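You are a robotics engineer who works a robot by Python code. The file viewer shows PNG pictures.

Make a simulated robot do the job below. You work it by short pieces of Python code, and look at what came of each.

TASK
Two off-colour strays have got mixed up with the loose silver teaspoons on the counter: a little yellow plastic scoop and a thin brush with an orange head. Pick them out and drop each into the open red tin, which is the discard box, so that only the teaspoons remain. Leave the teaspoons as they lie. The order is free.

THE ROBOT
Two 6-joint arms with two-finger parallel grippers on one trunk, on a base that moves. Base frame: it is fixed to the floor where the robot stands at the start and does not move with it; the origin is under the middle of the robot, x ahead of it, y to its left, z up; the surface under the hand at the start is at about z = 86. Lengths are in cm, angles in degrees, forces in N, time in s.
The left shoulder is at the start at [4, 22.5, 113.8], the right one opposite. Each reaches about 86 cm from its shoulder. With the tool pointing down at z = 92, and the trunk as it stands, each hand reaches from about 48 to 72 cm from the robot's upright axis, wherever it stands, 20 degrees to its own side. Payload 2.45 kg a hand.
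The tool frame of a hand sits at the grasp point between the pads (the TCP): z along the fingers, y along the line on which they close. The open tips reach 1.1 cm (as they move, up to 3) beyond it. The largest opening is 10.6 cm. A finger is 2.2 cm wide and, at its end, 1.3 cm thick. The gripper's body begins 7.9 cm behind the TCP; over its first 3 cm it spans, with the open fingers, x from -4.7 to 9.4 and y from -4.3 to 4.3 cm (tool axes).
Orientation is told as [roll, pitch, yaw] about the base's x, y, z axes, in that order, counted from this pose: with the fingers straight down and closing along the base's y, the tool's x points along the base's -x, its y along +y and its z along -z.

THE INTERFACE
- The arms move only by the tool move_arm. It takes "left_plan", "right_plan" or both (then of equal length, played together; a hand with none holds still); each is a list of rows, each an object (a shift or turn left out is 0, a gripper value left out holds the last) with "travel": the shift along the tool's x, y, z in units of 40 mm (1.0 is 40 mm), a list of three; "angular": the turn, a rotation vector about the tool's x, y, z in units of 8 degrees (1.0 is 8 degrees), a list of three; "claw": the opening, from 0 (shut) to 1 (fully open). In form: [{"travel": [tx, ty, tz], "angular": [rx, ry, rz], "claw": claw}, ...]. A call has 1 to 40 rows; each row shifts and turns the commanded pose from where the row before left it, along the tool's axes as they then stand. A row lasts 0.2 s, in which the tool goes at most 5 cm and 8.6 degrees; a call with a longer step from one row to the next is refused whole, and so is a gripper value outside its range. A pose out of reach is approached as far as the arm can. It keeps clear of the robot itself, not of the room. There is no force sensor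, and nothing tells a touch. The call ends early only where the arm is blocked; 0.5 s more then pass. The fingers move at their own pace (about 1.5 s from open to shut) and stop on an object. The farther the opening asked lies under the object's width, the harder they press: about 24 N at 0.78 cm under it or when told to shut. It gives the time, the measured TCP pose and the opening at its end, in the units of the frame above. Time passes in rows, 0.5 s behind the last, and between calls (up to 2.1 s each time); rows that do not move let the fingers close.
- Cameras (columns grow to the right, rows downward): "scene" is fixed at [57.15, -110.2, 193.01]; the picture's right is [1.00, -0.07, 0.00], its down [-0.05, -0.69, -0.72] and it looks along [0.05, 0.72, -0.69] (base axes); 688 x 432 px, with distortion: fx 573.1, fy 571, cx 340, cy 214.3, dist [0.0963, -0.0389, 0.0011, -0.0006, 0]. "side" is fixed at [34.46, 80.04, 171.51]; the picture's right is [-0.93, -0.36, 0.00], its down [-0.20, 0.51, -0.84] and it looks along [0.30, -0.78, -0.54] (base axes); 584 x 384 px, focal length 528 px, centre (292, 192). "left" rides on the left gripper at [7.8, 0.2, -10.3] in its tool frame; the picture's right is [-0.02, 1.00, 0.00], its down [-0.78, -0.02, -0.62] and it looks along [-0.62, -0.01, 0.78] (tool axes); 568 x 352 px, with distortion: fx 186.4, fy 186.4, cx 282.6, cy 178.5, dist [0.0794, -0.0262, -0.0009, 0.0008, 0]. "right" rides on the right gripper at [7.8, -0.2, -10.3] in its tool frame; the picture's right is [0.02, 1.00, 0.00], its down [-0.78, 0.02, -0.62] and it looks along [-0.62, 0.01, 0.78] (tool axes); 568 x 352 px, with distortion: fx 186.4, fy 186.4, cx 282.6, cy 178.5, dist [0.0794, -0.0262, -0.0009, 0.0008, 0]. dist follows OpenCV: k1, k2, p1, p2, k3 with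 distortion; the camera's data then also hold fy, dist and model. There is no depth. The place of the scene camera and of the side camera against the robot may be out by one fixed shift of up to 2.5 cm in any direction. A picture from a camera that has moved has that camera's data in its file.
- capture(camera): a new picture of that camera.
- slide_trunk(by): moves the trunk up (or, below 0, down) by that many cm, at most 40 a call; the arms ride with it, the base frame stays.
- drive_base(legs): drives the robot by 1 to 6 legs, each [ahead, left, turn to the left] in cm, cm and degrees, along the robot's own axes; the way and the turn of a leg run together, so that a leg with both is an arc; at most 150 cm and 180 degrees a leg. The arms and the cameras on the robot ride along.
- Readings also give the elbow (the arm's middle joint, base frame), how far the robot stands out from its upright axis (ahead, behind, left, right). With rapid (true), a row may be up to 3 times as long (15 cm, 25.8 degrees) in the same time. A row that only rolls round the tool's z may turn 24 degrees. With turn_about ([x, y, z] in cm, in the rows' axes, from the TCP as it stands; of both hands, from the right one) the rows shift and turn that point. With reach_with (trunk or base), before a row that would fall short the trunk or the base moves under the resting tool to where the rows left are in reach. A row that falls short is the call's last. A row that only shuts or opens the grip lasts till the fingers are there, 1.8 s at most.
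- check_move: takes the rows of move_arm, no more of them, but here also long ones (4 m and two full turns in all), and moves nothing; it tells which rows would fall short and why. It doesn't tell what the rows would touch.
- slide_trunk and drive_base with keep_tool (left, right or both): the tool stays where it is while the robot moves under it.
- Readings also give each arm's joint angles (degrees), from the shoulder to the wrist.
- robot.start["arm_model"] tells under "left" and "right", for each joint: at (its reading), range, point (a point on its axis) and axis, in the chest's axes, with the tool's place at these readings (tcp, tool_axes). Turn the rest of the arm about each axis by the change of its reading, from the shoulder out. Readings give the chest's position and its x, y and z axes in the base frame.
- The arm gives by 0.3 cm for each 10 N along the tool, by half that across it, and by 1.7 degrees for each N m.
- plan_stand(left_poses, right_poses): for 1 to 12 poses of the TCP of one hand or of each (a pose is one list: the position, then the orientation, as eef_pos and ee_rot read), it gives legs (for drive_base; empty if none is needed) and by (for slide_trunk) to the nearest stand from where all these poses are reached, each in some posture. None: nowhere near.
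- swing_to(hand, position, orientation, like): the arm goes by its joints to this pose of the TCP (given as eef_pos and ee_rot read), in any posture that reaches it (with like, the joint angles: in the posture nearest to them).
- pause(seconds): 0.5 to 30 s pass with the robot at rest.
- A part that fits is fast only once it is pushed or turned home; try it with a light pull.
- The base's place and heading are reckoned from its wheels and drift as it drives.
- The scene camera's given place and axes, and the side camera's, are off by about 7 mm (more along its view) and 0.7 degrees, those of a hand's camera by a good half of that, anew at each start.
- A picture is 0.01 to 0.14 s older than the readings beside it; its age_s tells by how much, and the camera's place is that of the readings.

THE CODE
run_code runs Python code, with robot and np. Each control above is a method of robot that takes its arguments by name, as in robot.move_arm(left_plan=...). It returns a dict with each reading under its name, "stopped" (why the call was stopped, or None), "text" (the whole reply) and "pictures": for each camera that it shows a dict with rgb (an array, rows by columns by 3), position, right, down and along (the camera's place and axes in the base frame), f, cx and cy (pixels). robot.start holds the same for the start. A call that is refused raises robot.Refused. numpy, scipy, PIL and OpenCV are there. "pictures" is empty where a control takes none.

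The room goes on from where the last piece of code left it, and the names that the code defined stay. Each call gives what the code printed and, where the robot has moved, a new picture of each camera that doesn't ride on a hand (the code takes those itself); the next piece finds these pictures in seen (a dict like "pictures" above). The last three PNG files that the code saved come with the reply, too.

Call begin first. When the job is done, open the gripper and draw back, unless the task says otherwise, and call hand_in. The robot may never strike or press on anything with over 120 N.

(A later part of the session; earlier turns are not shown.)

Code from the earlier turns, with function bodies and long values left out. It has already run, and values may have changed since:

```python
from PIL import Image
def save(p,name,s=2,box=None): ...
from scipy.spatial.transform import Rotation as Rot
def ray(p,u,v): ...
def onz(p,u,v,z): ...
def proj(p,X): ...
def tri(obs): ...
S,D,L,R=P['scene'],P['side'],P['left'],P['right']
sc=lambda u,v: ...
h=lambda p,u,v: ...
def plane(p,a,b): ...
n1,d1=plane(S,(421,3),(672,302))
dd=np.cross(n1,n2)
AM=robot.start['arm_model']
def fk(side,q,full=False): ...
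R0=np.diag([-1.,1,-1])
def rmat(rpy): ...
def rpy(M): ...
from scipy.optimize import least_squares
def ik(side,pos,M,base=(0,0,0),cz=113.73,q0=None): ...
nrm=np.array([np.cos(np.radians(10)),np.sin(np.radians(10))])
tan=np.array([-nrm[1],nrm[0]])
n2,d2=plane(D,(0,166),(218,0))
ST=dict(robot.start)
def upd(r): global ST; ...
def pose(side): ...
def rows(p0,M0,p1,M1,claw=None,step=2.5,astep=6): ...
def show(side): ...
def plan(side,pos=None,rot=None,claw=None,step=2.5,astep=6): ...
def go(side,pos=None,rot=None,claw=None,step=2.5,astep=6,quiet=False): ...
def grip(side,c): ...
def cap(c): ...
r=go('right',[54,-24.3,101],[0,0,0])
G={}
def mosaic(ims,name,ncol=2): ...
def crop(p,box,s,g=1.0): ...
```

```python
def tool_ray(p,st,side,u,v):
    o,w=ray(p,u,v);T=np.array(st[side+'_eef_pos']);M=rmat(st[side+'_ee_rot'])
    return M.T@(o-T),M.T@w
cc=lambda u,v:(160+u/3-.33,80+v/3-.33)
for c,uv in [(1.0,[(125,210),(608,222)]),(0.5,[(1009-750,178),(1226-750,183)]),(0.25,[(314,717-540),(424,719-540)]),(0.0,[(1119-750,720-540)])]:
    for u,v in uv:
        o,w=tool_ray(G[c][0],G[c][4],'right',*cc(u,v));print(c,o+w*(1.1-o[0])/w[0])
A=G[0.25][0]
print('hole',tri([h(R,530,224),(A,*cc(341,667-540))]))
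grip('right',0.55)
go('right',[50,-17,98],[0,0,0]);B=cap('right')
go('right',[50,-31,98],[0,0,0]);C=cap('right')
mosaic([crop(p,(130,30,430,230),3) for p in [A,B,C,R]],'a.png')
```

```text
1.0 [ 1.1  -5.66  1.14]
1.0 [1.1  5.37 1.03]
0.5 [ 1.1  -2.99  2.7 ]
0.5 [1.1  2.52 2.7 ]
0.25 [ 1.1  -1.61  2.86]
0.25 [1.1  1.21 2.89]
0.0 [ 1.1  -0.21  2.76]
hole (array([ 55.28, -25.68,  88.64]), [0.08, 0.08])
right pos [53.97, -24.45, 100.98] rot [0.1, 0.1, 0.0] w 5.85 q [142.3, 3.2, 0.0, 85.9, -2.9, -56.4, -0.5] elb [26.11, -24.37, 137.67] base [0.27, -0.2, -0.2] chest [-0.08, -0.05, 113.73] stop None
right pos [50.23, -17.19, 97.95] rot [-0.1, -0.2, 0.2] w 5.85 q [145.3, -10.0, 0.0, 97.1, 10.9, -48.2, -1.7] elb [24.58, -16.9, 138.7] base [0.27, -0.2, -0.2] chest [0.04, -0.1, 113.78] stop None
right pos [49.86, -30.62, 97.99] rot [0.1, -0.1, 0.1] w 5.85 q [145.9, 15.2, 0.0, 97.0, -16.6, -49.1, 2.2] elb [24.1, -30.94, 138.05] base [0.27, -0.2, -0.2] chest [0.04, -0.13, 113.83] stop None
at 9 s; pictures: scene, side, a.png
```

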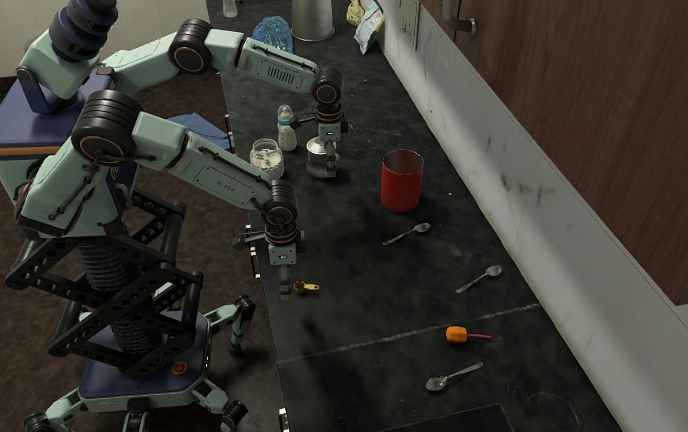

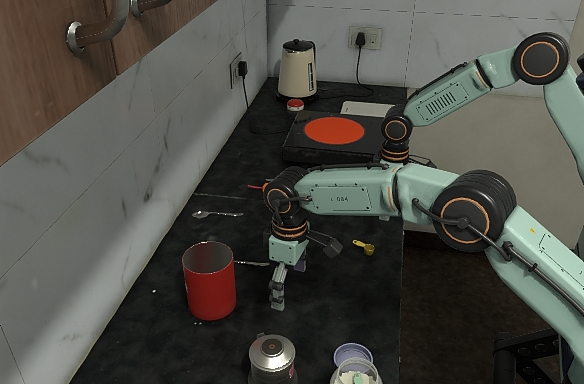

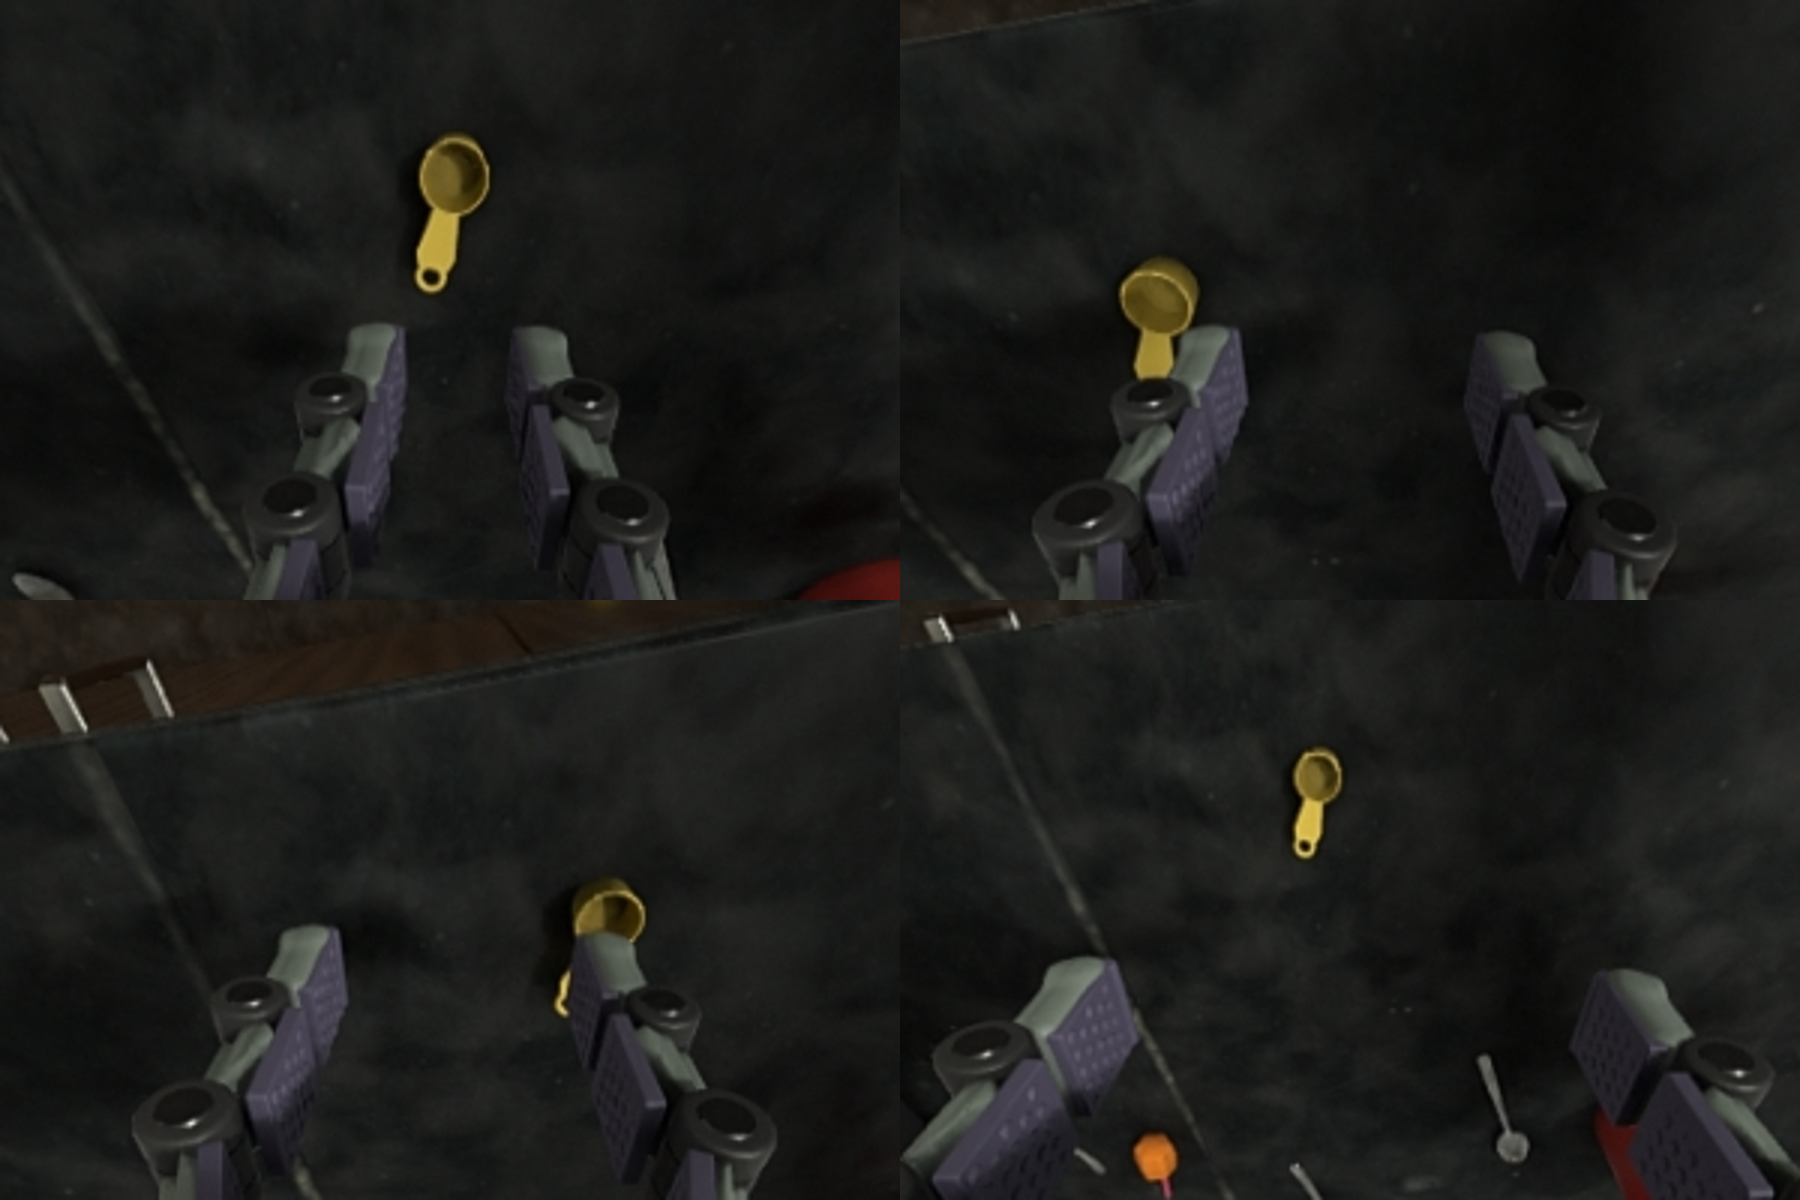

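```python
c2=lambda p,u,v:(p,130+(u%900)/3-.33,30+(v%600)/3-.33)
print('cup',tri([c2(A,454,175),c2(B,1157,299),c2(C,611,917),c2(R,1318,776)]))
print('cup BC',tri([c2(B,1157,299),c2(C,611,917)]))
print('speck',tri([c2(B,1325,561),c2(R,1400,1010),(G[1.0][0],*cc(457,331))]))
print('speck2',tri([c2(B,1408,188),c2(A,727,46),c2(C,885,803)]))
for z in [88.3]:
    print(onz(*c2(A,419,175),z),onz(*c2(A,490,175),z),onz(*c2(A,458,133),z),onz(*c2(A,430,293),z))
print('edge',[onz(*c2(C,u,v),86) for u,v in [(10,748),(450,690),(890,612)]])
print('handle', tri([c2(C,55,682),c2(R,935,619)]),tri([c2(C,150,660),c2(R,1013,611)]))
mosaic([crop(p,(0,0,568,352),1.6,.7) for p in [B,C]],'a.png',1)
```

```text
cup (array([ 51.57, -24.8 ,  88.1 ]), [0.08, 0.03, 0.03, 0.08])
cup BC (array([ 51.59, -24.78,  88.1 ]), [0.02, 0.02])
speck (array([ 68.89, -18.83,  86.06]), [0.0, 0.07, 0.08])
speck2 (array([ 47.85, -15.5 ,  86.58]), [0.04, 0.12, 0.1])
[ 51.62 -26.16  88.3 ] [ 51.55 -23.51  88.3 ] [ 50.23 -24.74  88.3 ] [ 56.16 -25.79  88.3 ]
edge [array([ 47.02, -46.25,  86.  ]), array([ 44.72, -31.1 ,  86.  ]), array([ 42.65, -17.8 ,  86.  ])]
handle (array([ 45.96, -48.16,  78.91]), [0.08, 0.08]) (array([ 45.76, -47.24,  71.02]), [0.05, 0.05])
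at 9 s; pictures: a.png
```

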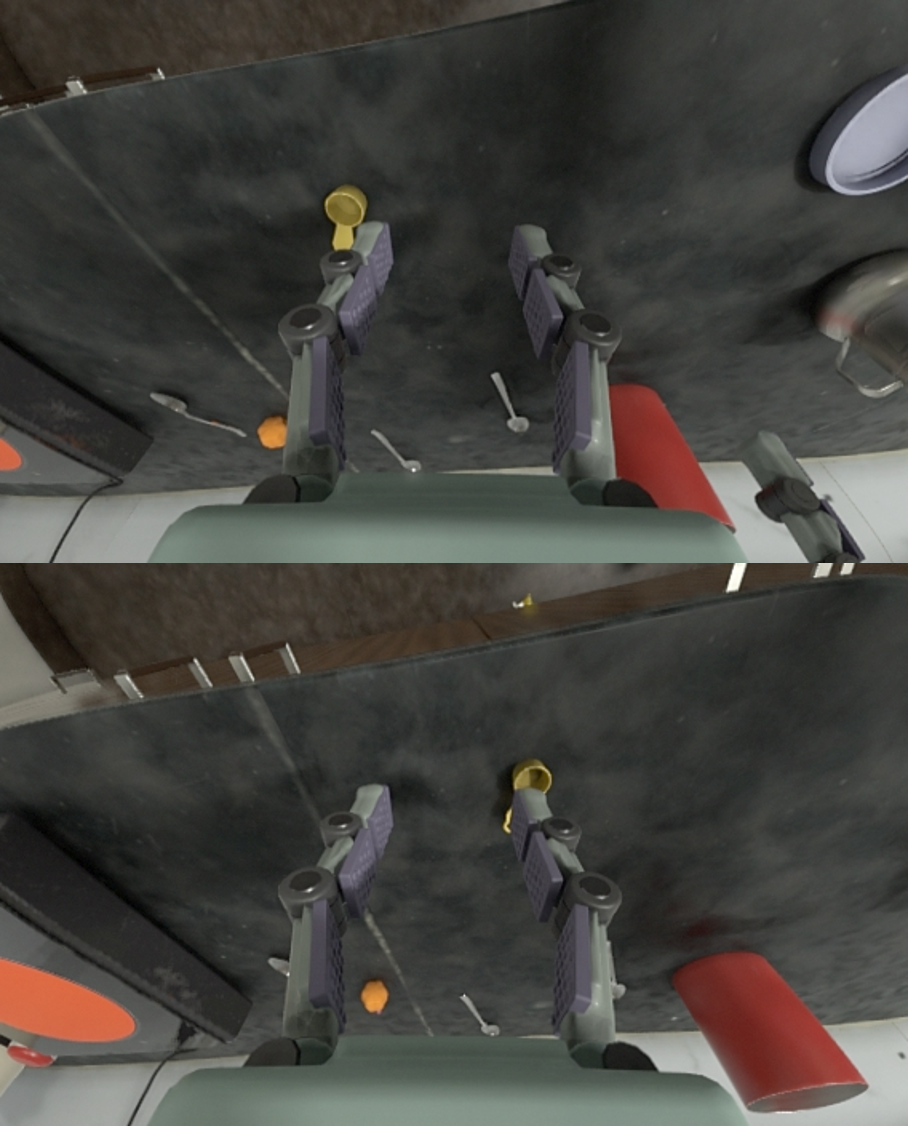

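```python
print('floor thing',onz(C,525/1.6,(602-563)/1.6,0),'far wall',onz(D,420,245,0),onz(D,470,250,0))
go('right',[51.7,-24.6,98],[0,0,-12],claw=0.52)
go('right',[51.7,-24.6,92.5],[0,0,-12])
A2=cap('right')
print(onz(A2,0,0,0))
mosaic([crop(A2,(130,30,430,230),3),crop(C,(250,0,400,100),6,.6)],'a.png',1)
print(proj(A2,[[51.58,-24.8,88.1]]))
```

```text
floor thing [ 41.98 -11.06   0.  ] far wall [  50.   -143.35    0.  ] [  25.49 -148.48    0.  ]
right pos [51.65, -24.68, 98.1] rot [-0.3, 0.1, -12.1] w 5.53 q [143.2, 3.8, 0.0, 93.9, -4.4, -49.5, 12.8] elb [25.53, -24.61, 137.82] base [0.27, -0.2, -0.2] chest [0.03, -0.14, 113.83] stop None
right pos [51.57, -24.59, 92.44] rot [-0.1, 0.2, -12.2] w 5.53 q [136.9, 3.7, 0.0, 94.8, -4.1, -42.3, 12.7] elb [28.39, -24.62, 135.71] base [0.27, -0.2, -0.2] chest [0.02, -0.15, 113.83] stop None
[   9.65 -136.26    0.  ]
[[279.13 142.66]]
at 11 s; pictures: scene, side, a.png
```

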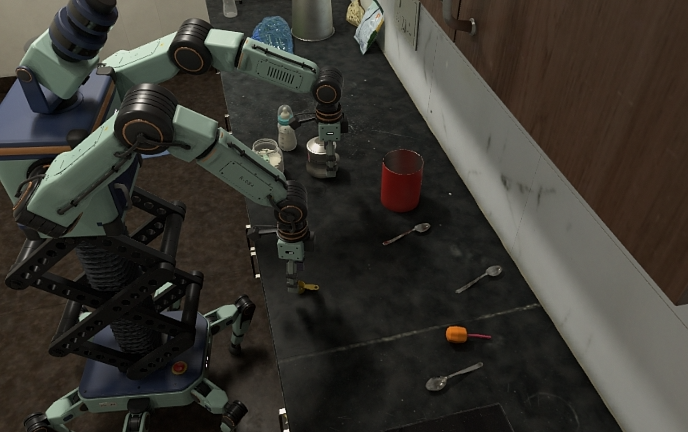

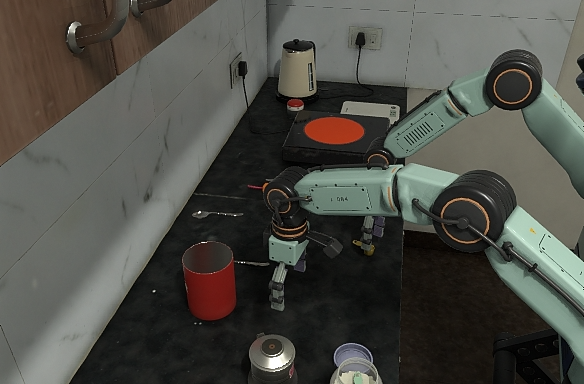

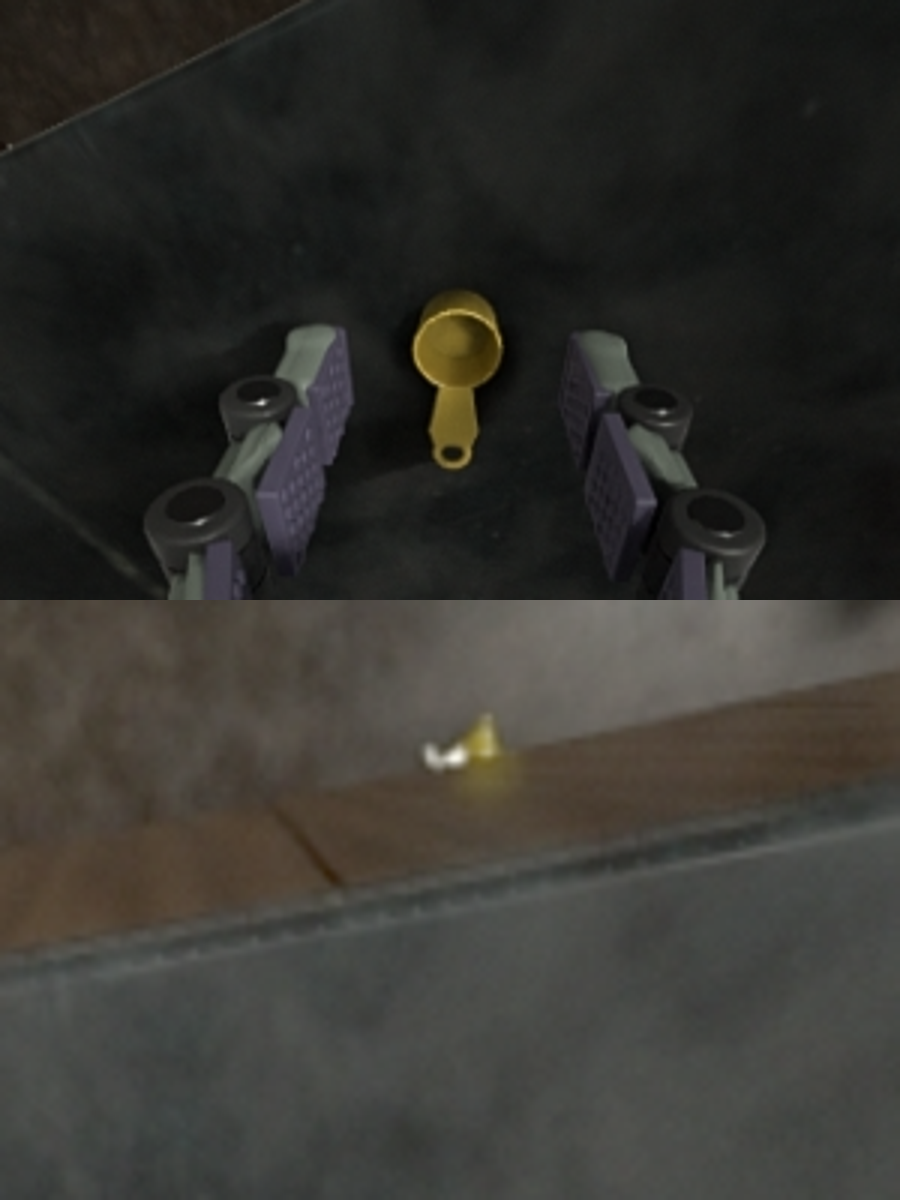

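```python
print(tri([c2(A,454,175),c2(B,1157,299),c2(C,611,917),c2(A2,458,348)]), onz(*c2(A2,458,348),88.1))
go('right',[51.8,-24.6,89.4],[0,0,-12],step=1)
A3=cap('right')
grip('right',0.19)
upd(robot.pause(seconds=0.5));show('right')
A4=cap('right')
go('right',[51.8,-24.6,95],[0,0,-12],step=1.2)
A5=cap('right')
mosaic([crop(p,(180,80,380,230),4) for p in [A3,A4,A5]],'a.png')
```

```text
(array([ 51.65, -24.74,  88.15]), [0.12, 0.11, 0.08, 0.27]) [ 51.92 -24.58  88.1 ]
right pos [52.13, -24.69, 89.43] rot [0.4, -0.2, -11.6] w 5.53 q [132.8, 4.0, 0.0, 94.0, -3.7, -38.6, 11.6] elb [29.86, -24.92, 133.67] base [0.27, -0.2, -0.2] chest [0.05, -0.16, 113.83] stop None
right pos [52.1, -24.69, 89.43] rot [0.4, -0.2, -11.6] w 2.45 q [132.8, 4.0, 0.0, 94.0, -3.7, -38.5, 11.6] elb [29.86, -24.92, 133.67] base [0.27, -0.2, -0.2] chest [0.02, -0.16, 113.83] stop None
right pos [52.11, -24.69, 89.44] rot [0.4, -0.3, -11.6] w 2.45 q [132.9, 4.0, 0.0, 94.0, -3.7, -38.5, 11.6] elb [29.86, -24.92, 133.67] base [0.27, -0.2, -0.2] chest [0.03, -0.16, 113.83] stop None
right pos [51.84, -24.5, 94.89] rot [-0.1, 0.1, -12.2] w 2.45 q [139.7, 3.5, 0.0, 94.3, -3.8, -45.6, 12.6] elb [27.24, -24.62, 136.64] base [0.27, -0.2, -0.2] chest [0.06, -0.17, 113.83] stop None
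at 16 s; pictures: scene, side, a.png
```

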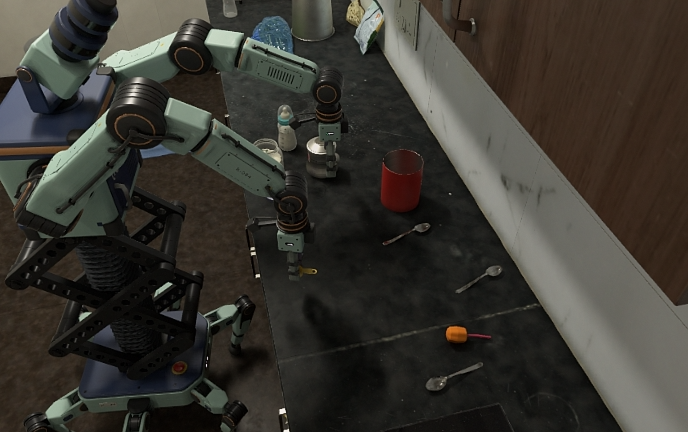

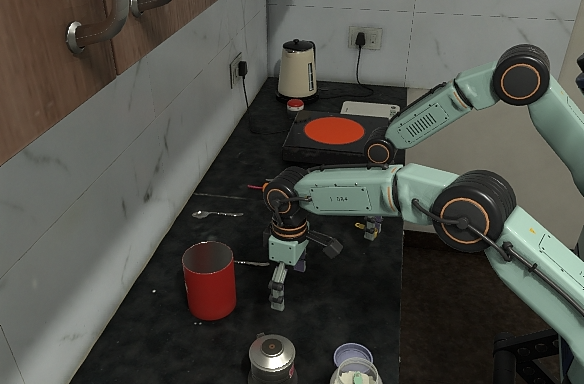

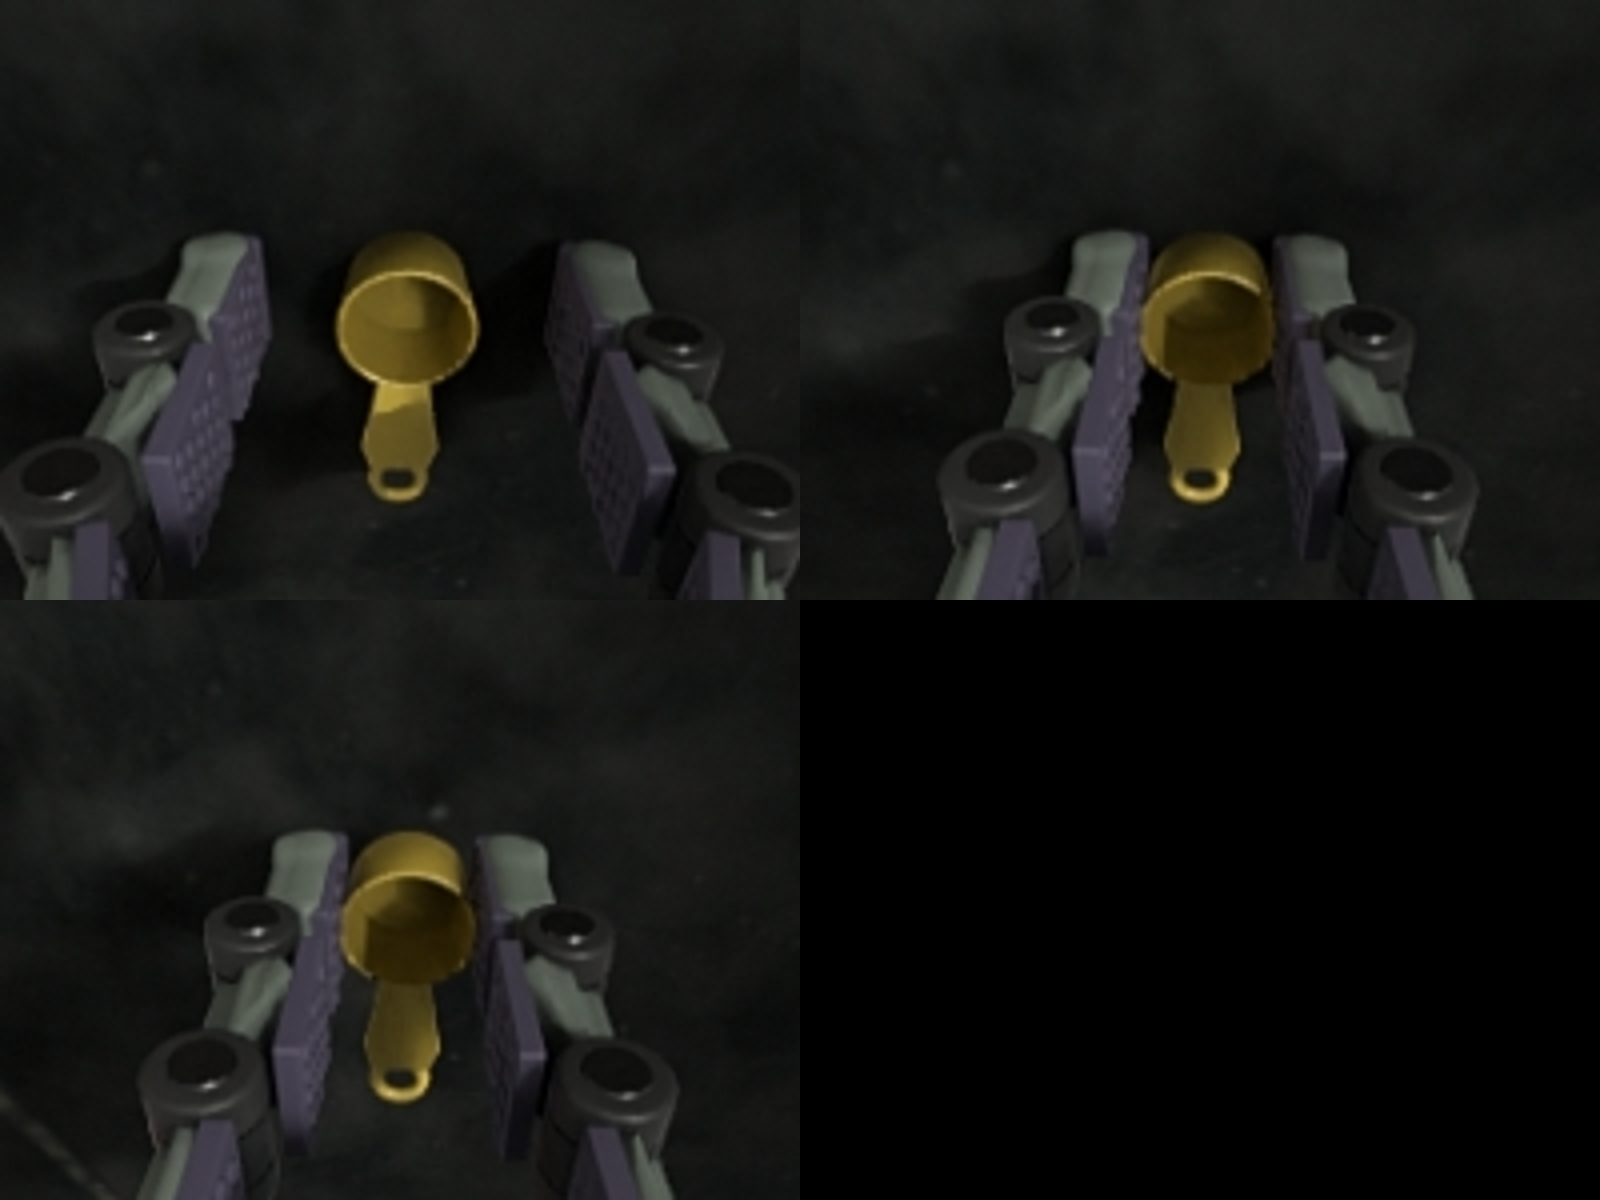

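```python
upd(robot.slide_trunk(by=10));show('left');show('right')
L1=cap('left')
go('right',[51,-24.5,116],[0,0,0])
go('left',[61,7,118],[0,0,0]);L2=cap('left')
print(robot.check_move(left_plan=plan('left',[42,24,120],[0,0,0]))['text'])
go('left',[42,24,120],[0,0,0]);L3=cap('left')
R1=cap('right')
mosaic([crop(p,(0,0,568,352),1.6,.7) for p in [L1,L2,L3,R1]],'a.png',2)
```

```text
left pos [61.37, 7.46, 109.81] rot [0.0, 0.0, 0.1] w 10.62 q [125.2, -16.4, 0.0, 53.7, 9.9, -70.7, 10.2] elb [31.05, 13.28, 139.06] base [0.27, -0.2, -0.2] chest [-0.0, -0.05, 123.66] stop None
right pos [51.79, -24.56, 104.81] rot [-0.1, 0.2, -12.2] w 2.38 q [139.7, 3.4, 0.0, 94.2, -3.8, -45.6, 12.6] elb [27.24, -24.25, 146.35] base [0.27, -0.2, -0.2] chest [-0.0, -0.05, 123.66] stop None
right pos [51.06, -24.41, 116.2] rot [-0.1, -0.3, -0.2] w 2.38 q [151.7, 3.0, 0.0, 91.2, -3.1, -60.2, 0.2] elb [21.94, -24.46, 150.89] base [0.27, -0.2, -0.2] chest [-0.01, -0.05, 123.66] stop None
left pos [61.2, 6.84, 118.11] rot [0.0, -0.1, 0.1] w 10.62 q [129.0, -16.0, 0.0, 45.6, 10.1, -82.4, 11.2] elb [30.15, 13.77, 141.13] base [0.27, -0.2, -0.2] chest [-0.02, -0.04, 123.66] stop None
every row is in reach
left pos [41.86, 24.04, 120.01] rot [-0.1, -0.2, 0.1] w 10.62 q [169.0, 3.7, 0.0, 109.2, -4.0, -59.7, 1.3] elb [13.17, 24.72, 154.9] base [0.27, -0.2, -0.2] chest [-0.07, -0.01, 123.67] stop None
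at 24 s; pictures: scene, side, a.png
```

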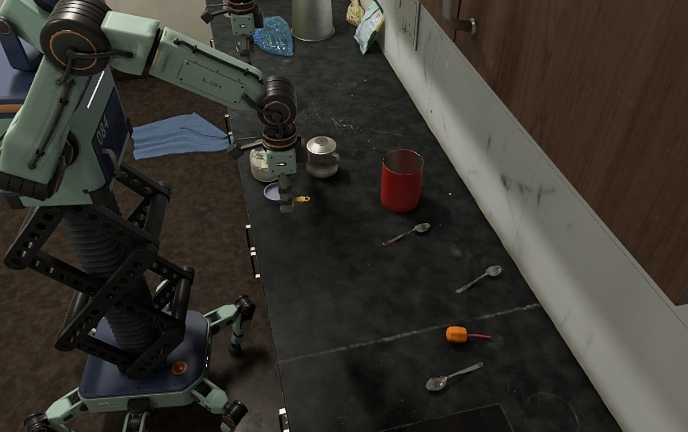

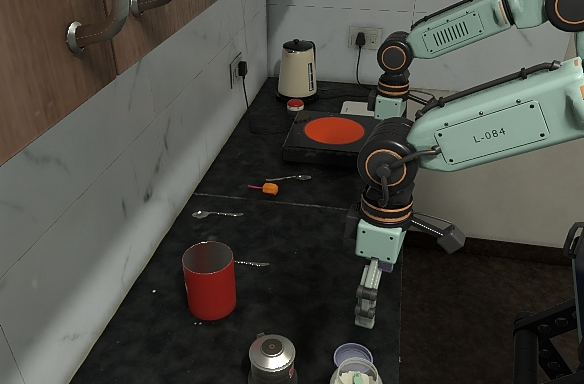

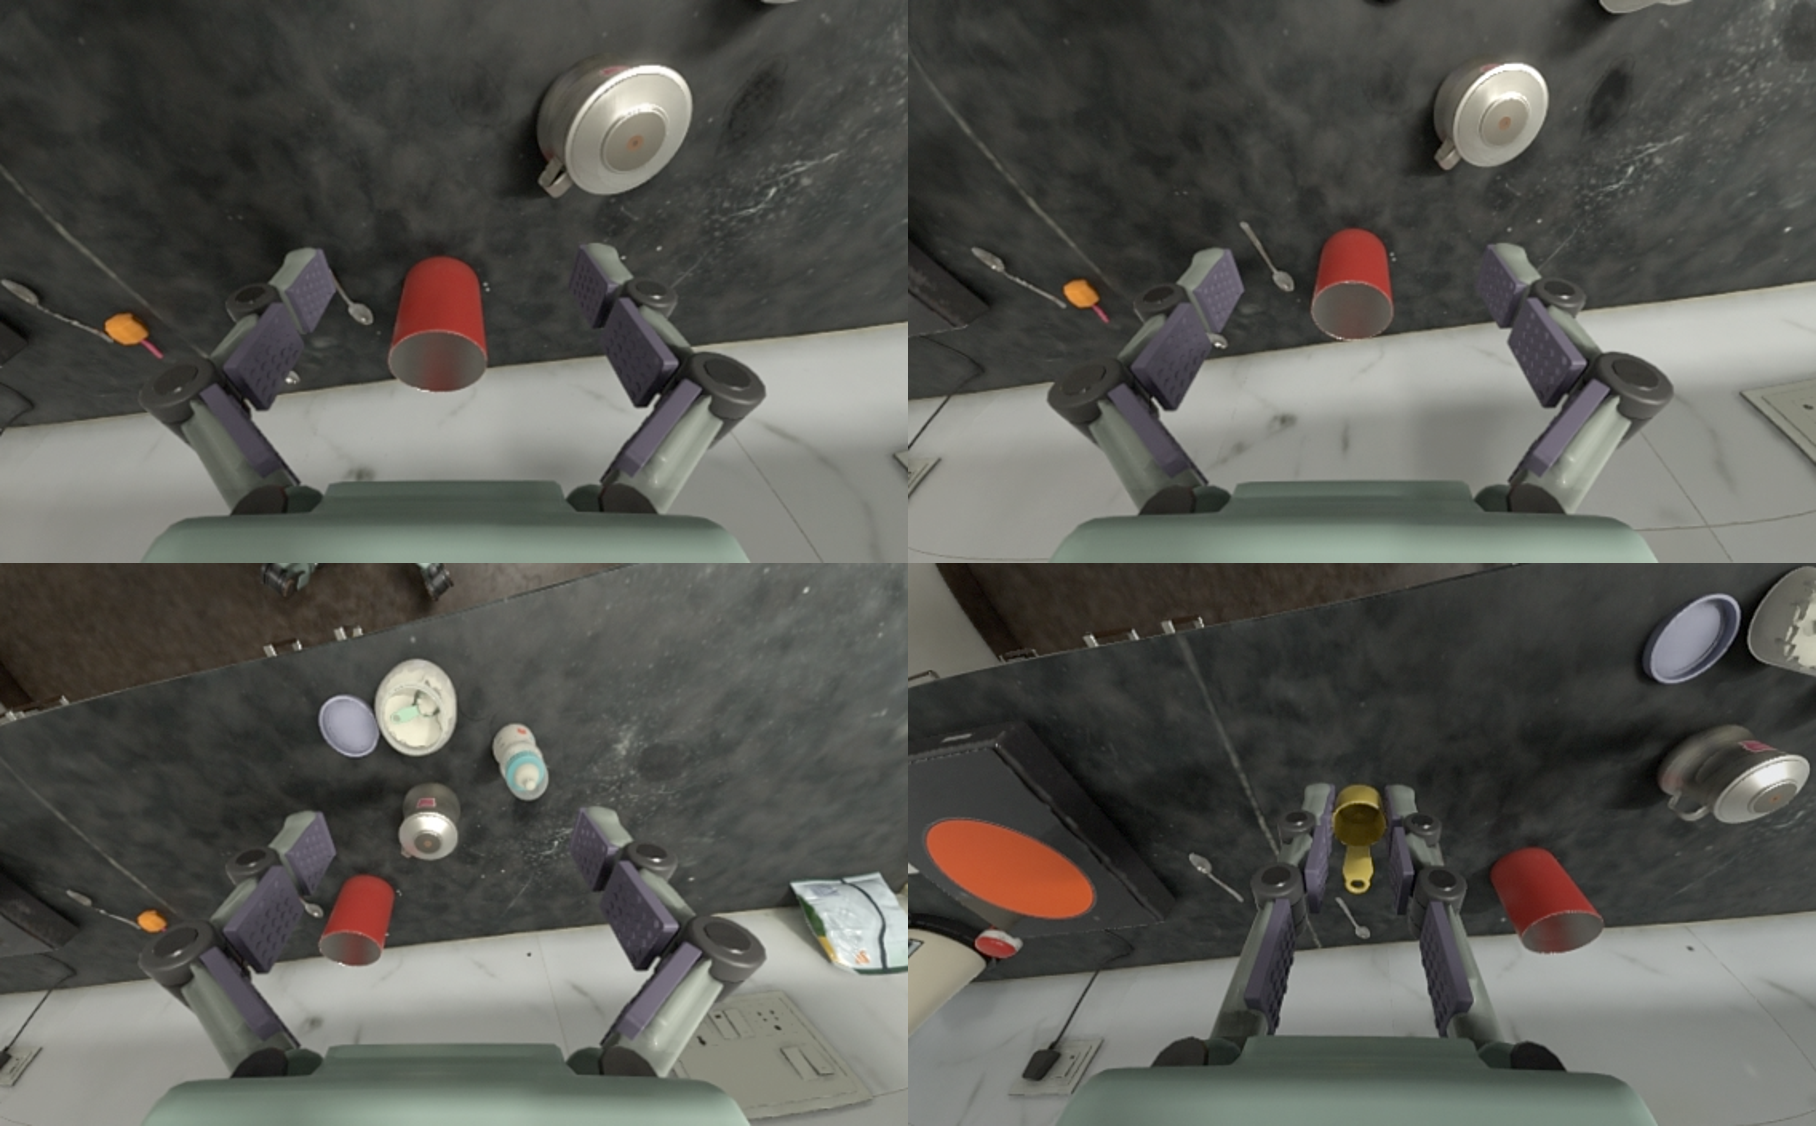

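```python
def fitrim(obs,x0=[81,5,99.5,5]):
    th=np.linspace(0,2*np.pi,720)
    def f(x):
        Cc=np.stack([x[0]+x[3]*np.cos(th),x[1]+x[3]*np.sin(th),x[2]+0*th],1);e=[]
        for p,pts in obs:
            uv=proj(p,Cc)
            for q in pts:e.append(np.min(np.linalg.norm(uv-np.array(q),axis=1)))
        return np.array(e)
    r=least_squares(f,x0,diff_step=1e-3);return r.x,r.fun
m=lambda pts:[((u%908)/1.6-.2,(v%563)/1.6-.2) for u,v in pts]
obs=[(L1,m([(389,358),(486,360),(438,330),(438,391)])),(L2,m([(1312,308),(1393,310),(1352,281),(1352,338)])),(L3,m([(319,945),(383,950),(352,931),(352,965)])),(R1,m([(1520,932),(1602,928),(1565,910),(1560,952)]))]
print(fitrim(obs));print(fitrim(obs[:3]))
q=lambda p,u,v:(p,(u%908)/1.6-.2,(v%563)/1.6-.2)
print('brush head',tri([q(L1,126,329),q(L2,1081,294),q(L3,151,921),h(R,430,431),q(C,374,996)]))
print('brush tip',tri([q(L1,161,357),q(L2,1107,321),h(R,438,458)]))
nrm=np.array([np.cos(np.radians(9)),np.sin(np.radians(9))]);tan=np.array([-nrm[1],nrm[0]])
for hd in [40,50,60]:
  for off in [-2,-4]:
    for tilt in [0,10,20,30]:
        pos=[80.5,5,103]
        sh=Rot.from_euler('z',hd-9,degrees=True).apply([4,-22.5,0])
        b=nrm*off+tan*(np.array(pos[:2])@tan-sh[1])
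        qq,e=ik('right',pos,rmat([0,-tilt,9]),(b[0],b[1],hd),cz=123.7)
        print(hd,off,tilt,b,qq.round(0),round(e,1))
mosaic([crop(p,(180,80,380,230),4) for p in [A5,R1]],'a.png')
```

```text
(array([81.14,  5.29, 99.05,  5.43]), array([0.53, 0.13, 1.35, 0.75, 0.48, 0.62, 0.72, 0.59, 1.2 , 0.53, 1.28,
       0.56, 0.96, 1.01, 1.97, 2.32]))
(array([80.52,  5.41, 99.73,  5.27]), array([0.09, 0.13, 0.28, 0.07, 0.1 , 0.41, 0.5 , 0.52, 0.64, 0.46, 0.15,
       0.19]))
brush head (array([ 86.24, -41.26,  87.52]), [0.29, 0.39, 0.35, 0.64, 0.36])
brush tip (array([ 94.18, -41.95,  86.26]), [0.35, 0.27, 0.61])
40 -2 0 [-3.47  9.14] [ 97.  31.   0.  11.  -4. -83.   0.] 2.4
40 -2 10 [-3.47  9.14] [107.  32.   0.  29. -10. -66.   2.] 0.0
40 -2 20 [-3.47  9.14] [121.  35.   0.  54. -23. -44.  11.] 0.0
40 -2 30 [-3.47  9.14] [128.  38.   0.  68. -43. -28.  27.] 0.0
40 -4 0 [-5.45  8.83] [ 97.  31.   0.  11.  -4. -81.   0.] 4.0
40 -4 10 [-5.45  8.83] [ 97.  31.   0.  11.  -4. -74.   0.] 1.0
40 -4 20 [-5.45  8.83] [114.  33.   0.  42. -16. -49.   6.] 0.0
40 -4 30 [-5.45  8.83] [123.  36.   0.  60. -33. -30.  19.] 0.0
50 -2 0 [-3.02  6.31] [ 98.  41.   0.  11.  -5. -85.   1.] 0.2
50 -2 10 [-3.02  6.31] [124.  46.   0.  49. -28. -58.  11.] 0.0
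50 -2 20 [-3.02  6.31] [134.  51.   0.  65. -47. -44.  26.] 0.0
50 -2 30 [-3.02  6.31] [142.  56.   0.  77. -74. -35.  46.] 0.0
50 -4 0 [-5.    5.99] [ 98.  41.   0.  11.  -5. -83.   1.] 1.8
50 -4 10 [-5.    5.99] [115.  44.   0.  36. -18. -63.   6.] 0.0
50 -4 20 [-5.    5.99] [128.  48.   0.  57. -38. -45.  18.] 0.0
50 -4 30 [-5.    5.99] [136.  53.   0.  71. -63. -33.  38.] 0.0
60 -2 0 [-2.51  3.04] [123.  55.   0.  39. -28. -73.   9.] 0.0
60 -2 10 [-2.51  3.04] [142.  63.   0.  60. -53. -60.  24.] 0.0
60 -2 20 [-2.51  3.04] [159.  74.   0.  74. -82. -58.  40.] 0.0
60 -2 30 [-2.51  3.04] [ 170.   84.    0.   81. -105.  -61.   50.] 1.2
60 -4 0 [-4.48  2.73] [100.  51.   0.  11.  -8. -85.   1.] 0.0
60 -4 10 [-4.48  2.73] [133.  59.   0.  50. -41. -60.  17.] 0.0
60 -4 20 [-4.48  2.73] [148.  67.   0.  66. -69. -52.  33.] 0.0
60 -4 30 [-4.48  2.73] [ 167.   82.    0.   78. -102.  -57.   48.] 0.0
at 24 s; pictures: a.png
```

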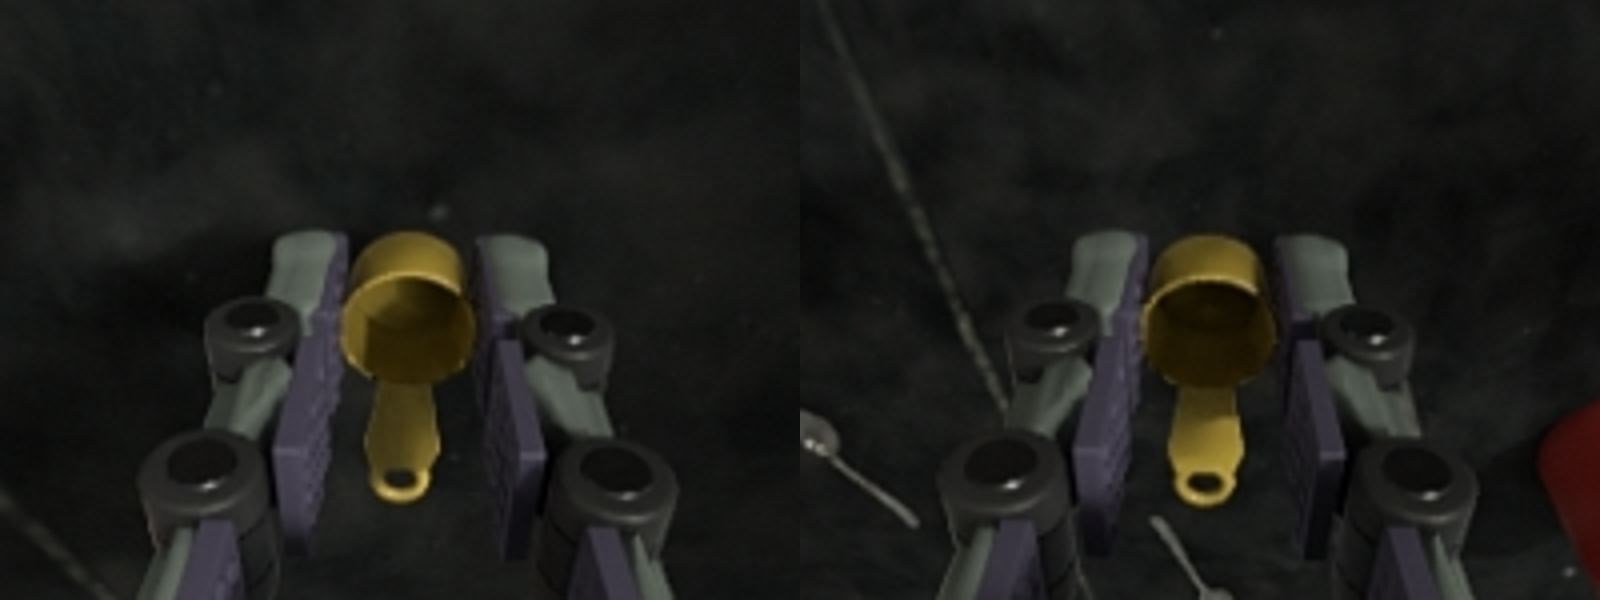

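```python
print('bottle top',tri([q(L3,529,781),(S,284,106)]))
go('right',[47,-36,117],[0,0,-35])
r=upd(robot.drive_base(legs=[[-5,6,0],[0,0,50]]));print(r['text'])
R2=cap('right');L4=cap('left')
mosaic([crop(p,(0,0,568,352),1.6,.7) for p in [R2,L4]],'a.png',1)
```

```text
bottle top (array([ 50.4 ,  32.8 , 100.12]), [1.42, 1.42])
right pos [47.13, -36.12, 116.78] rot [-0.3, 0.3, -34.6] w 2.38 q [158.2, 24.5, 0.0, 95.0, -25.5, -64.1, 37.0] elb [17.81, -36.13, 150.15] base [0.27, -0.2, -0.2] chest [-0.08, 0.04, 123.67] stop None
time_s: 34.0
left_eef_pos: [3.43, 53.37, 120.0]
left_ee_rot: [0.1, -0.2, 50.4]
left_grip_width: 10.62
left_joint angles: [169.0, 3.5, 0.0, 109.2, -4.0, -59.8, 1.3]
left_elbow: [-15.45, 31.68, 154.95]
right_eef_pos: [52.94, 18.97, 116.76]
right_ee_rot: [-0.2, 0.4, 15.6]
right_grip_width: 2.38
right_joint angles: [158.2, 24.6, 0.0, 95.0, -25.5, -64.1, 36.9]
right_elbow: [33.98, -3.74, 150.11]
trunk travel left (down, up): [-34.9, 15.6]
robot x, y, heading: [-4.65, 6.0, 50.1]
stands out: [51.9, 35.2, 38.8, 42.6]
chest position: [-4.94, 5.83, 123.66]
chest axes: [[0.6392, 0.769, 0.0002], [-0.769, 0.6392, 0.0006], [0.0003, -0.0005, 1.0]]
at 34 s; pictures: scene, side, a.png
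```

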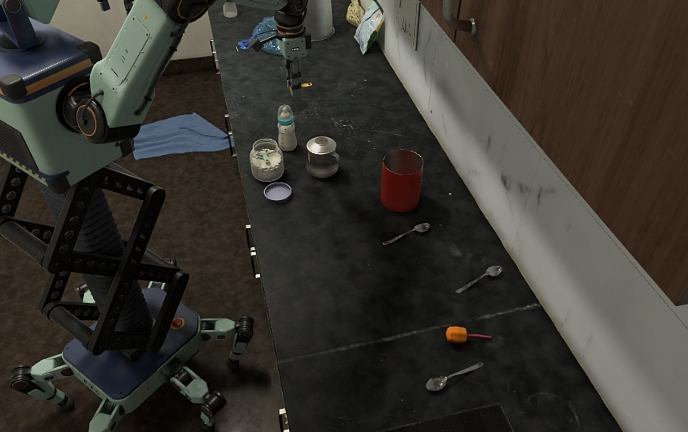

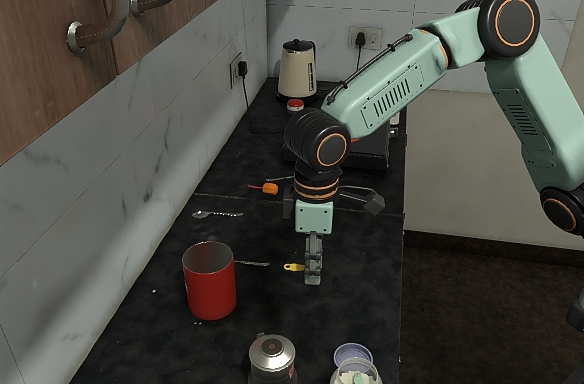

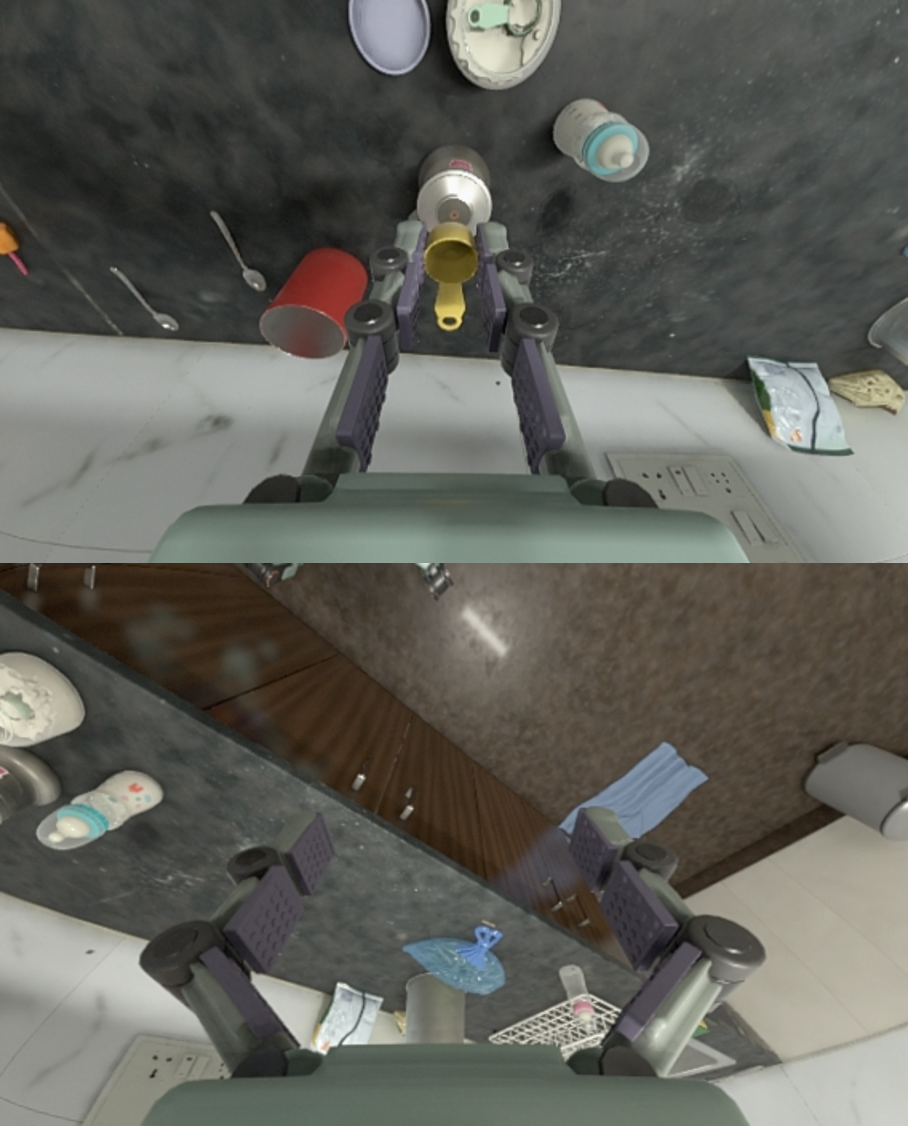

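```python
print(robot.check_move(right_plan=plan('right',[78.4,5,102],[0,-15,9]))['text'])
go('right',[66,2,110],[0,-10,9]);R3=cap('right')
go('right',[76,4.7,108],[0,-15,9]);R4=cap('right')
mosaic([crop(p,(134,80,434,300),3,.7) for p in [R2,R3,R4]],'a.png',2)
```

```text
every row is in reach
right pos [63.96, 4.8, 111.12] rot [-0.1, -8.3, 10.0] w 2.38 q [169.5, 62.2, 0.0, 94.3, -69.1, -71.8, 45.7] elb [40.55, -19.38, 137.96] base [-4.65, 6.0, 50.1] chest [-5.11, 5.97, 123.67] stop None
right pos [75.88, 4.69, 108.12] rot [0.1, -15.1, 9.2] w 2.38 q [143.3, 51.1, 0.0, 67.6, -49.0, -55.1, 25.8] elb [43.56, -10.52, 138.02] base [-4.65, 6.0, 50.1] chest [-5.0, 5.85, 123.62] stop None
at 38 s; pictures: scene, side, a.png
```

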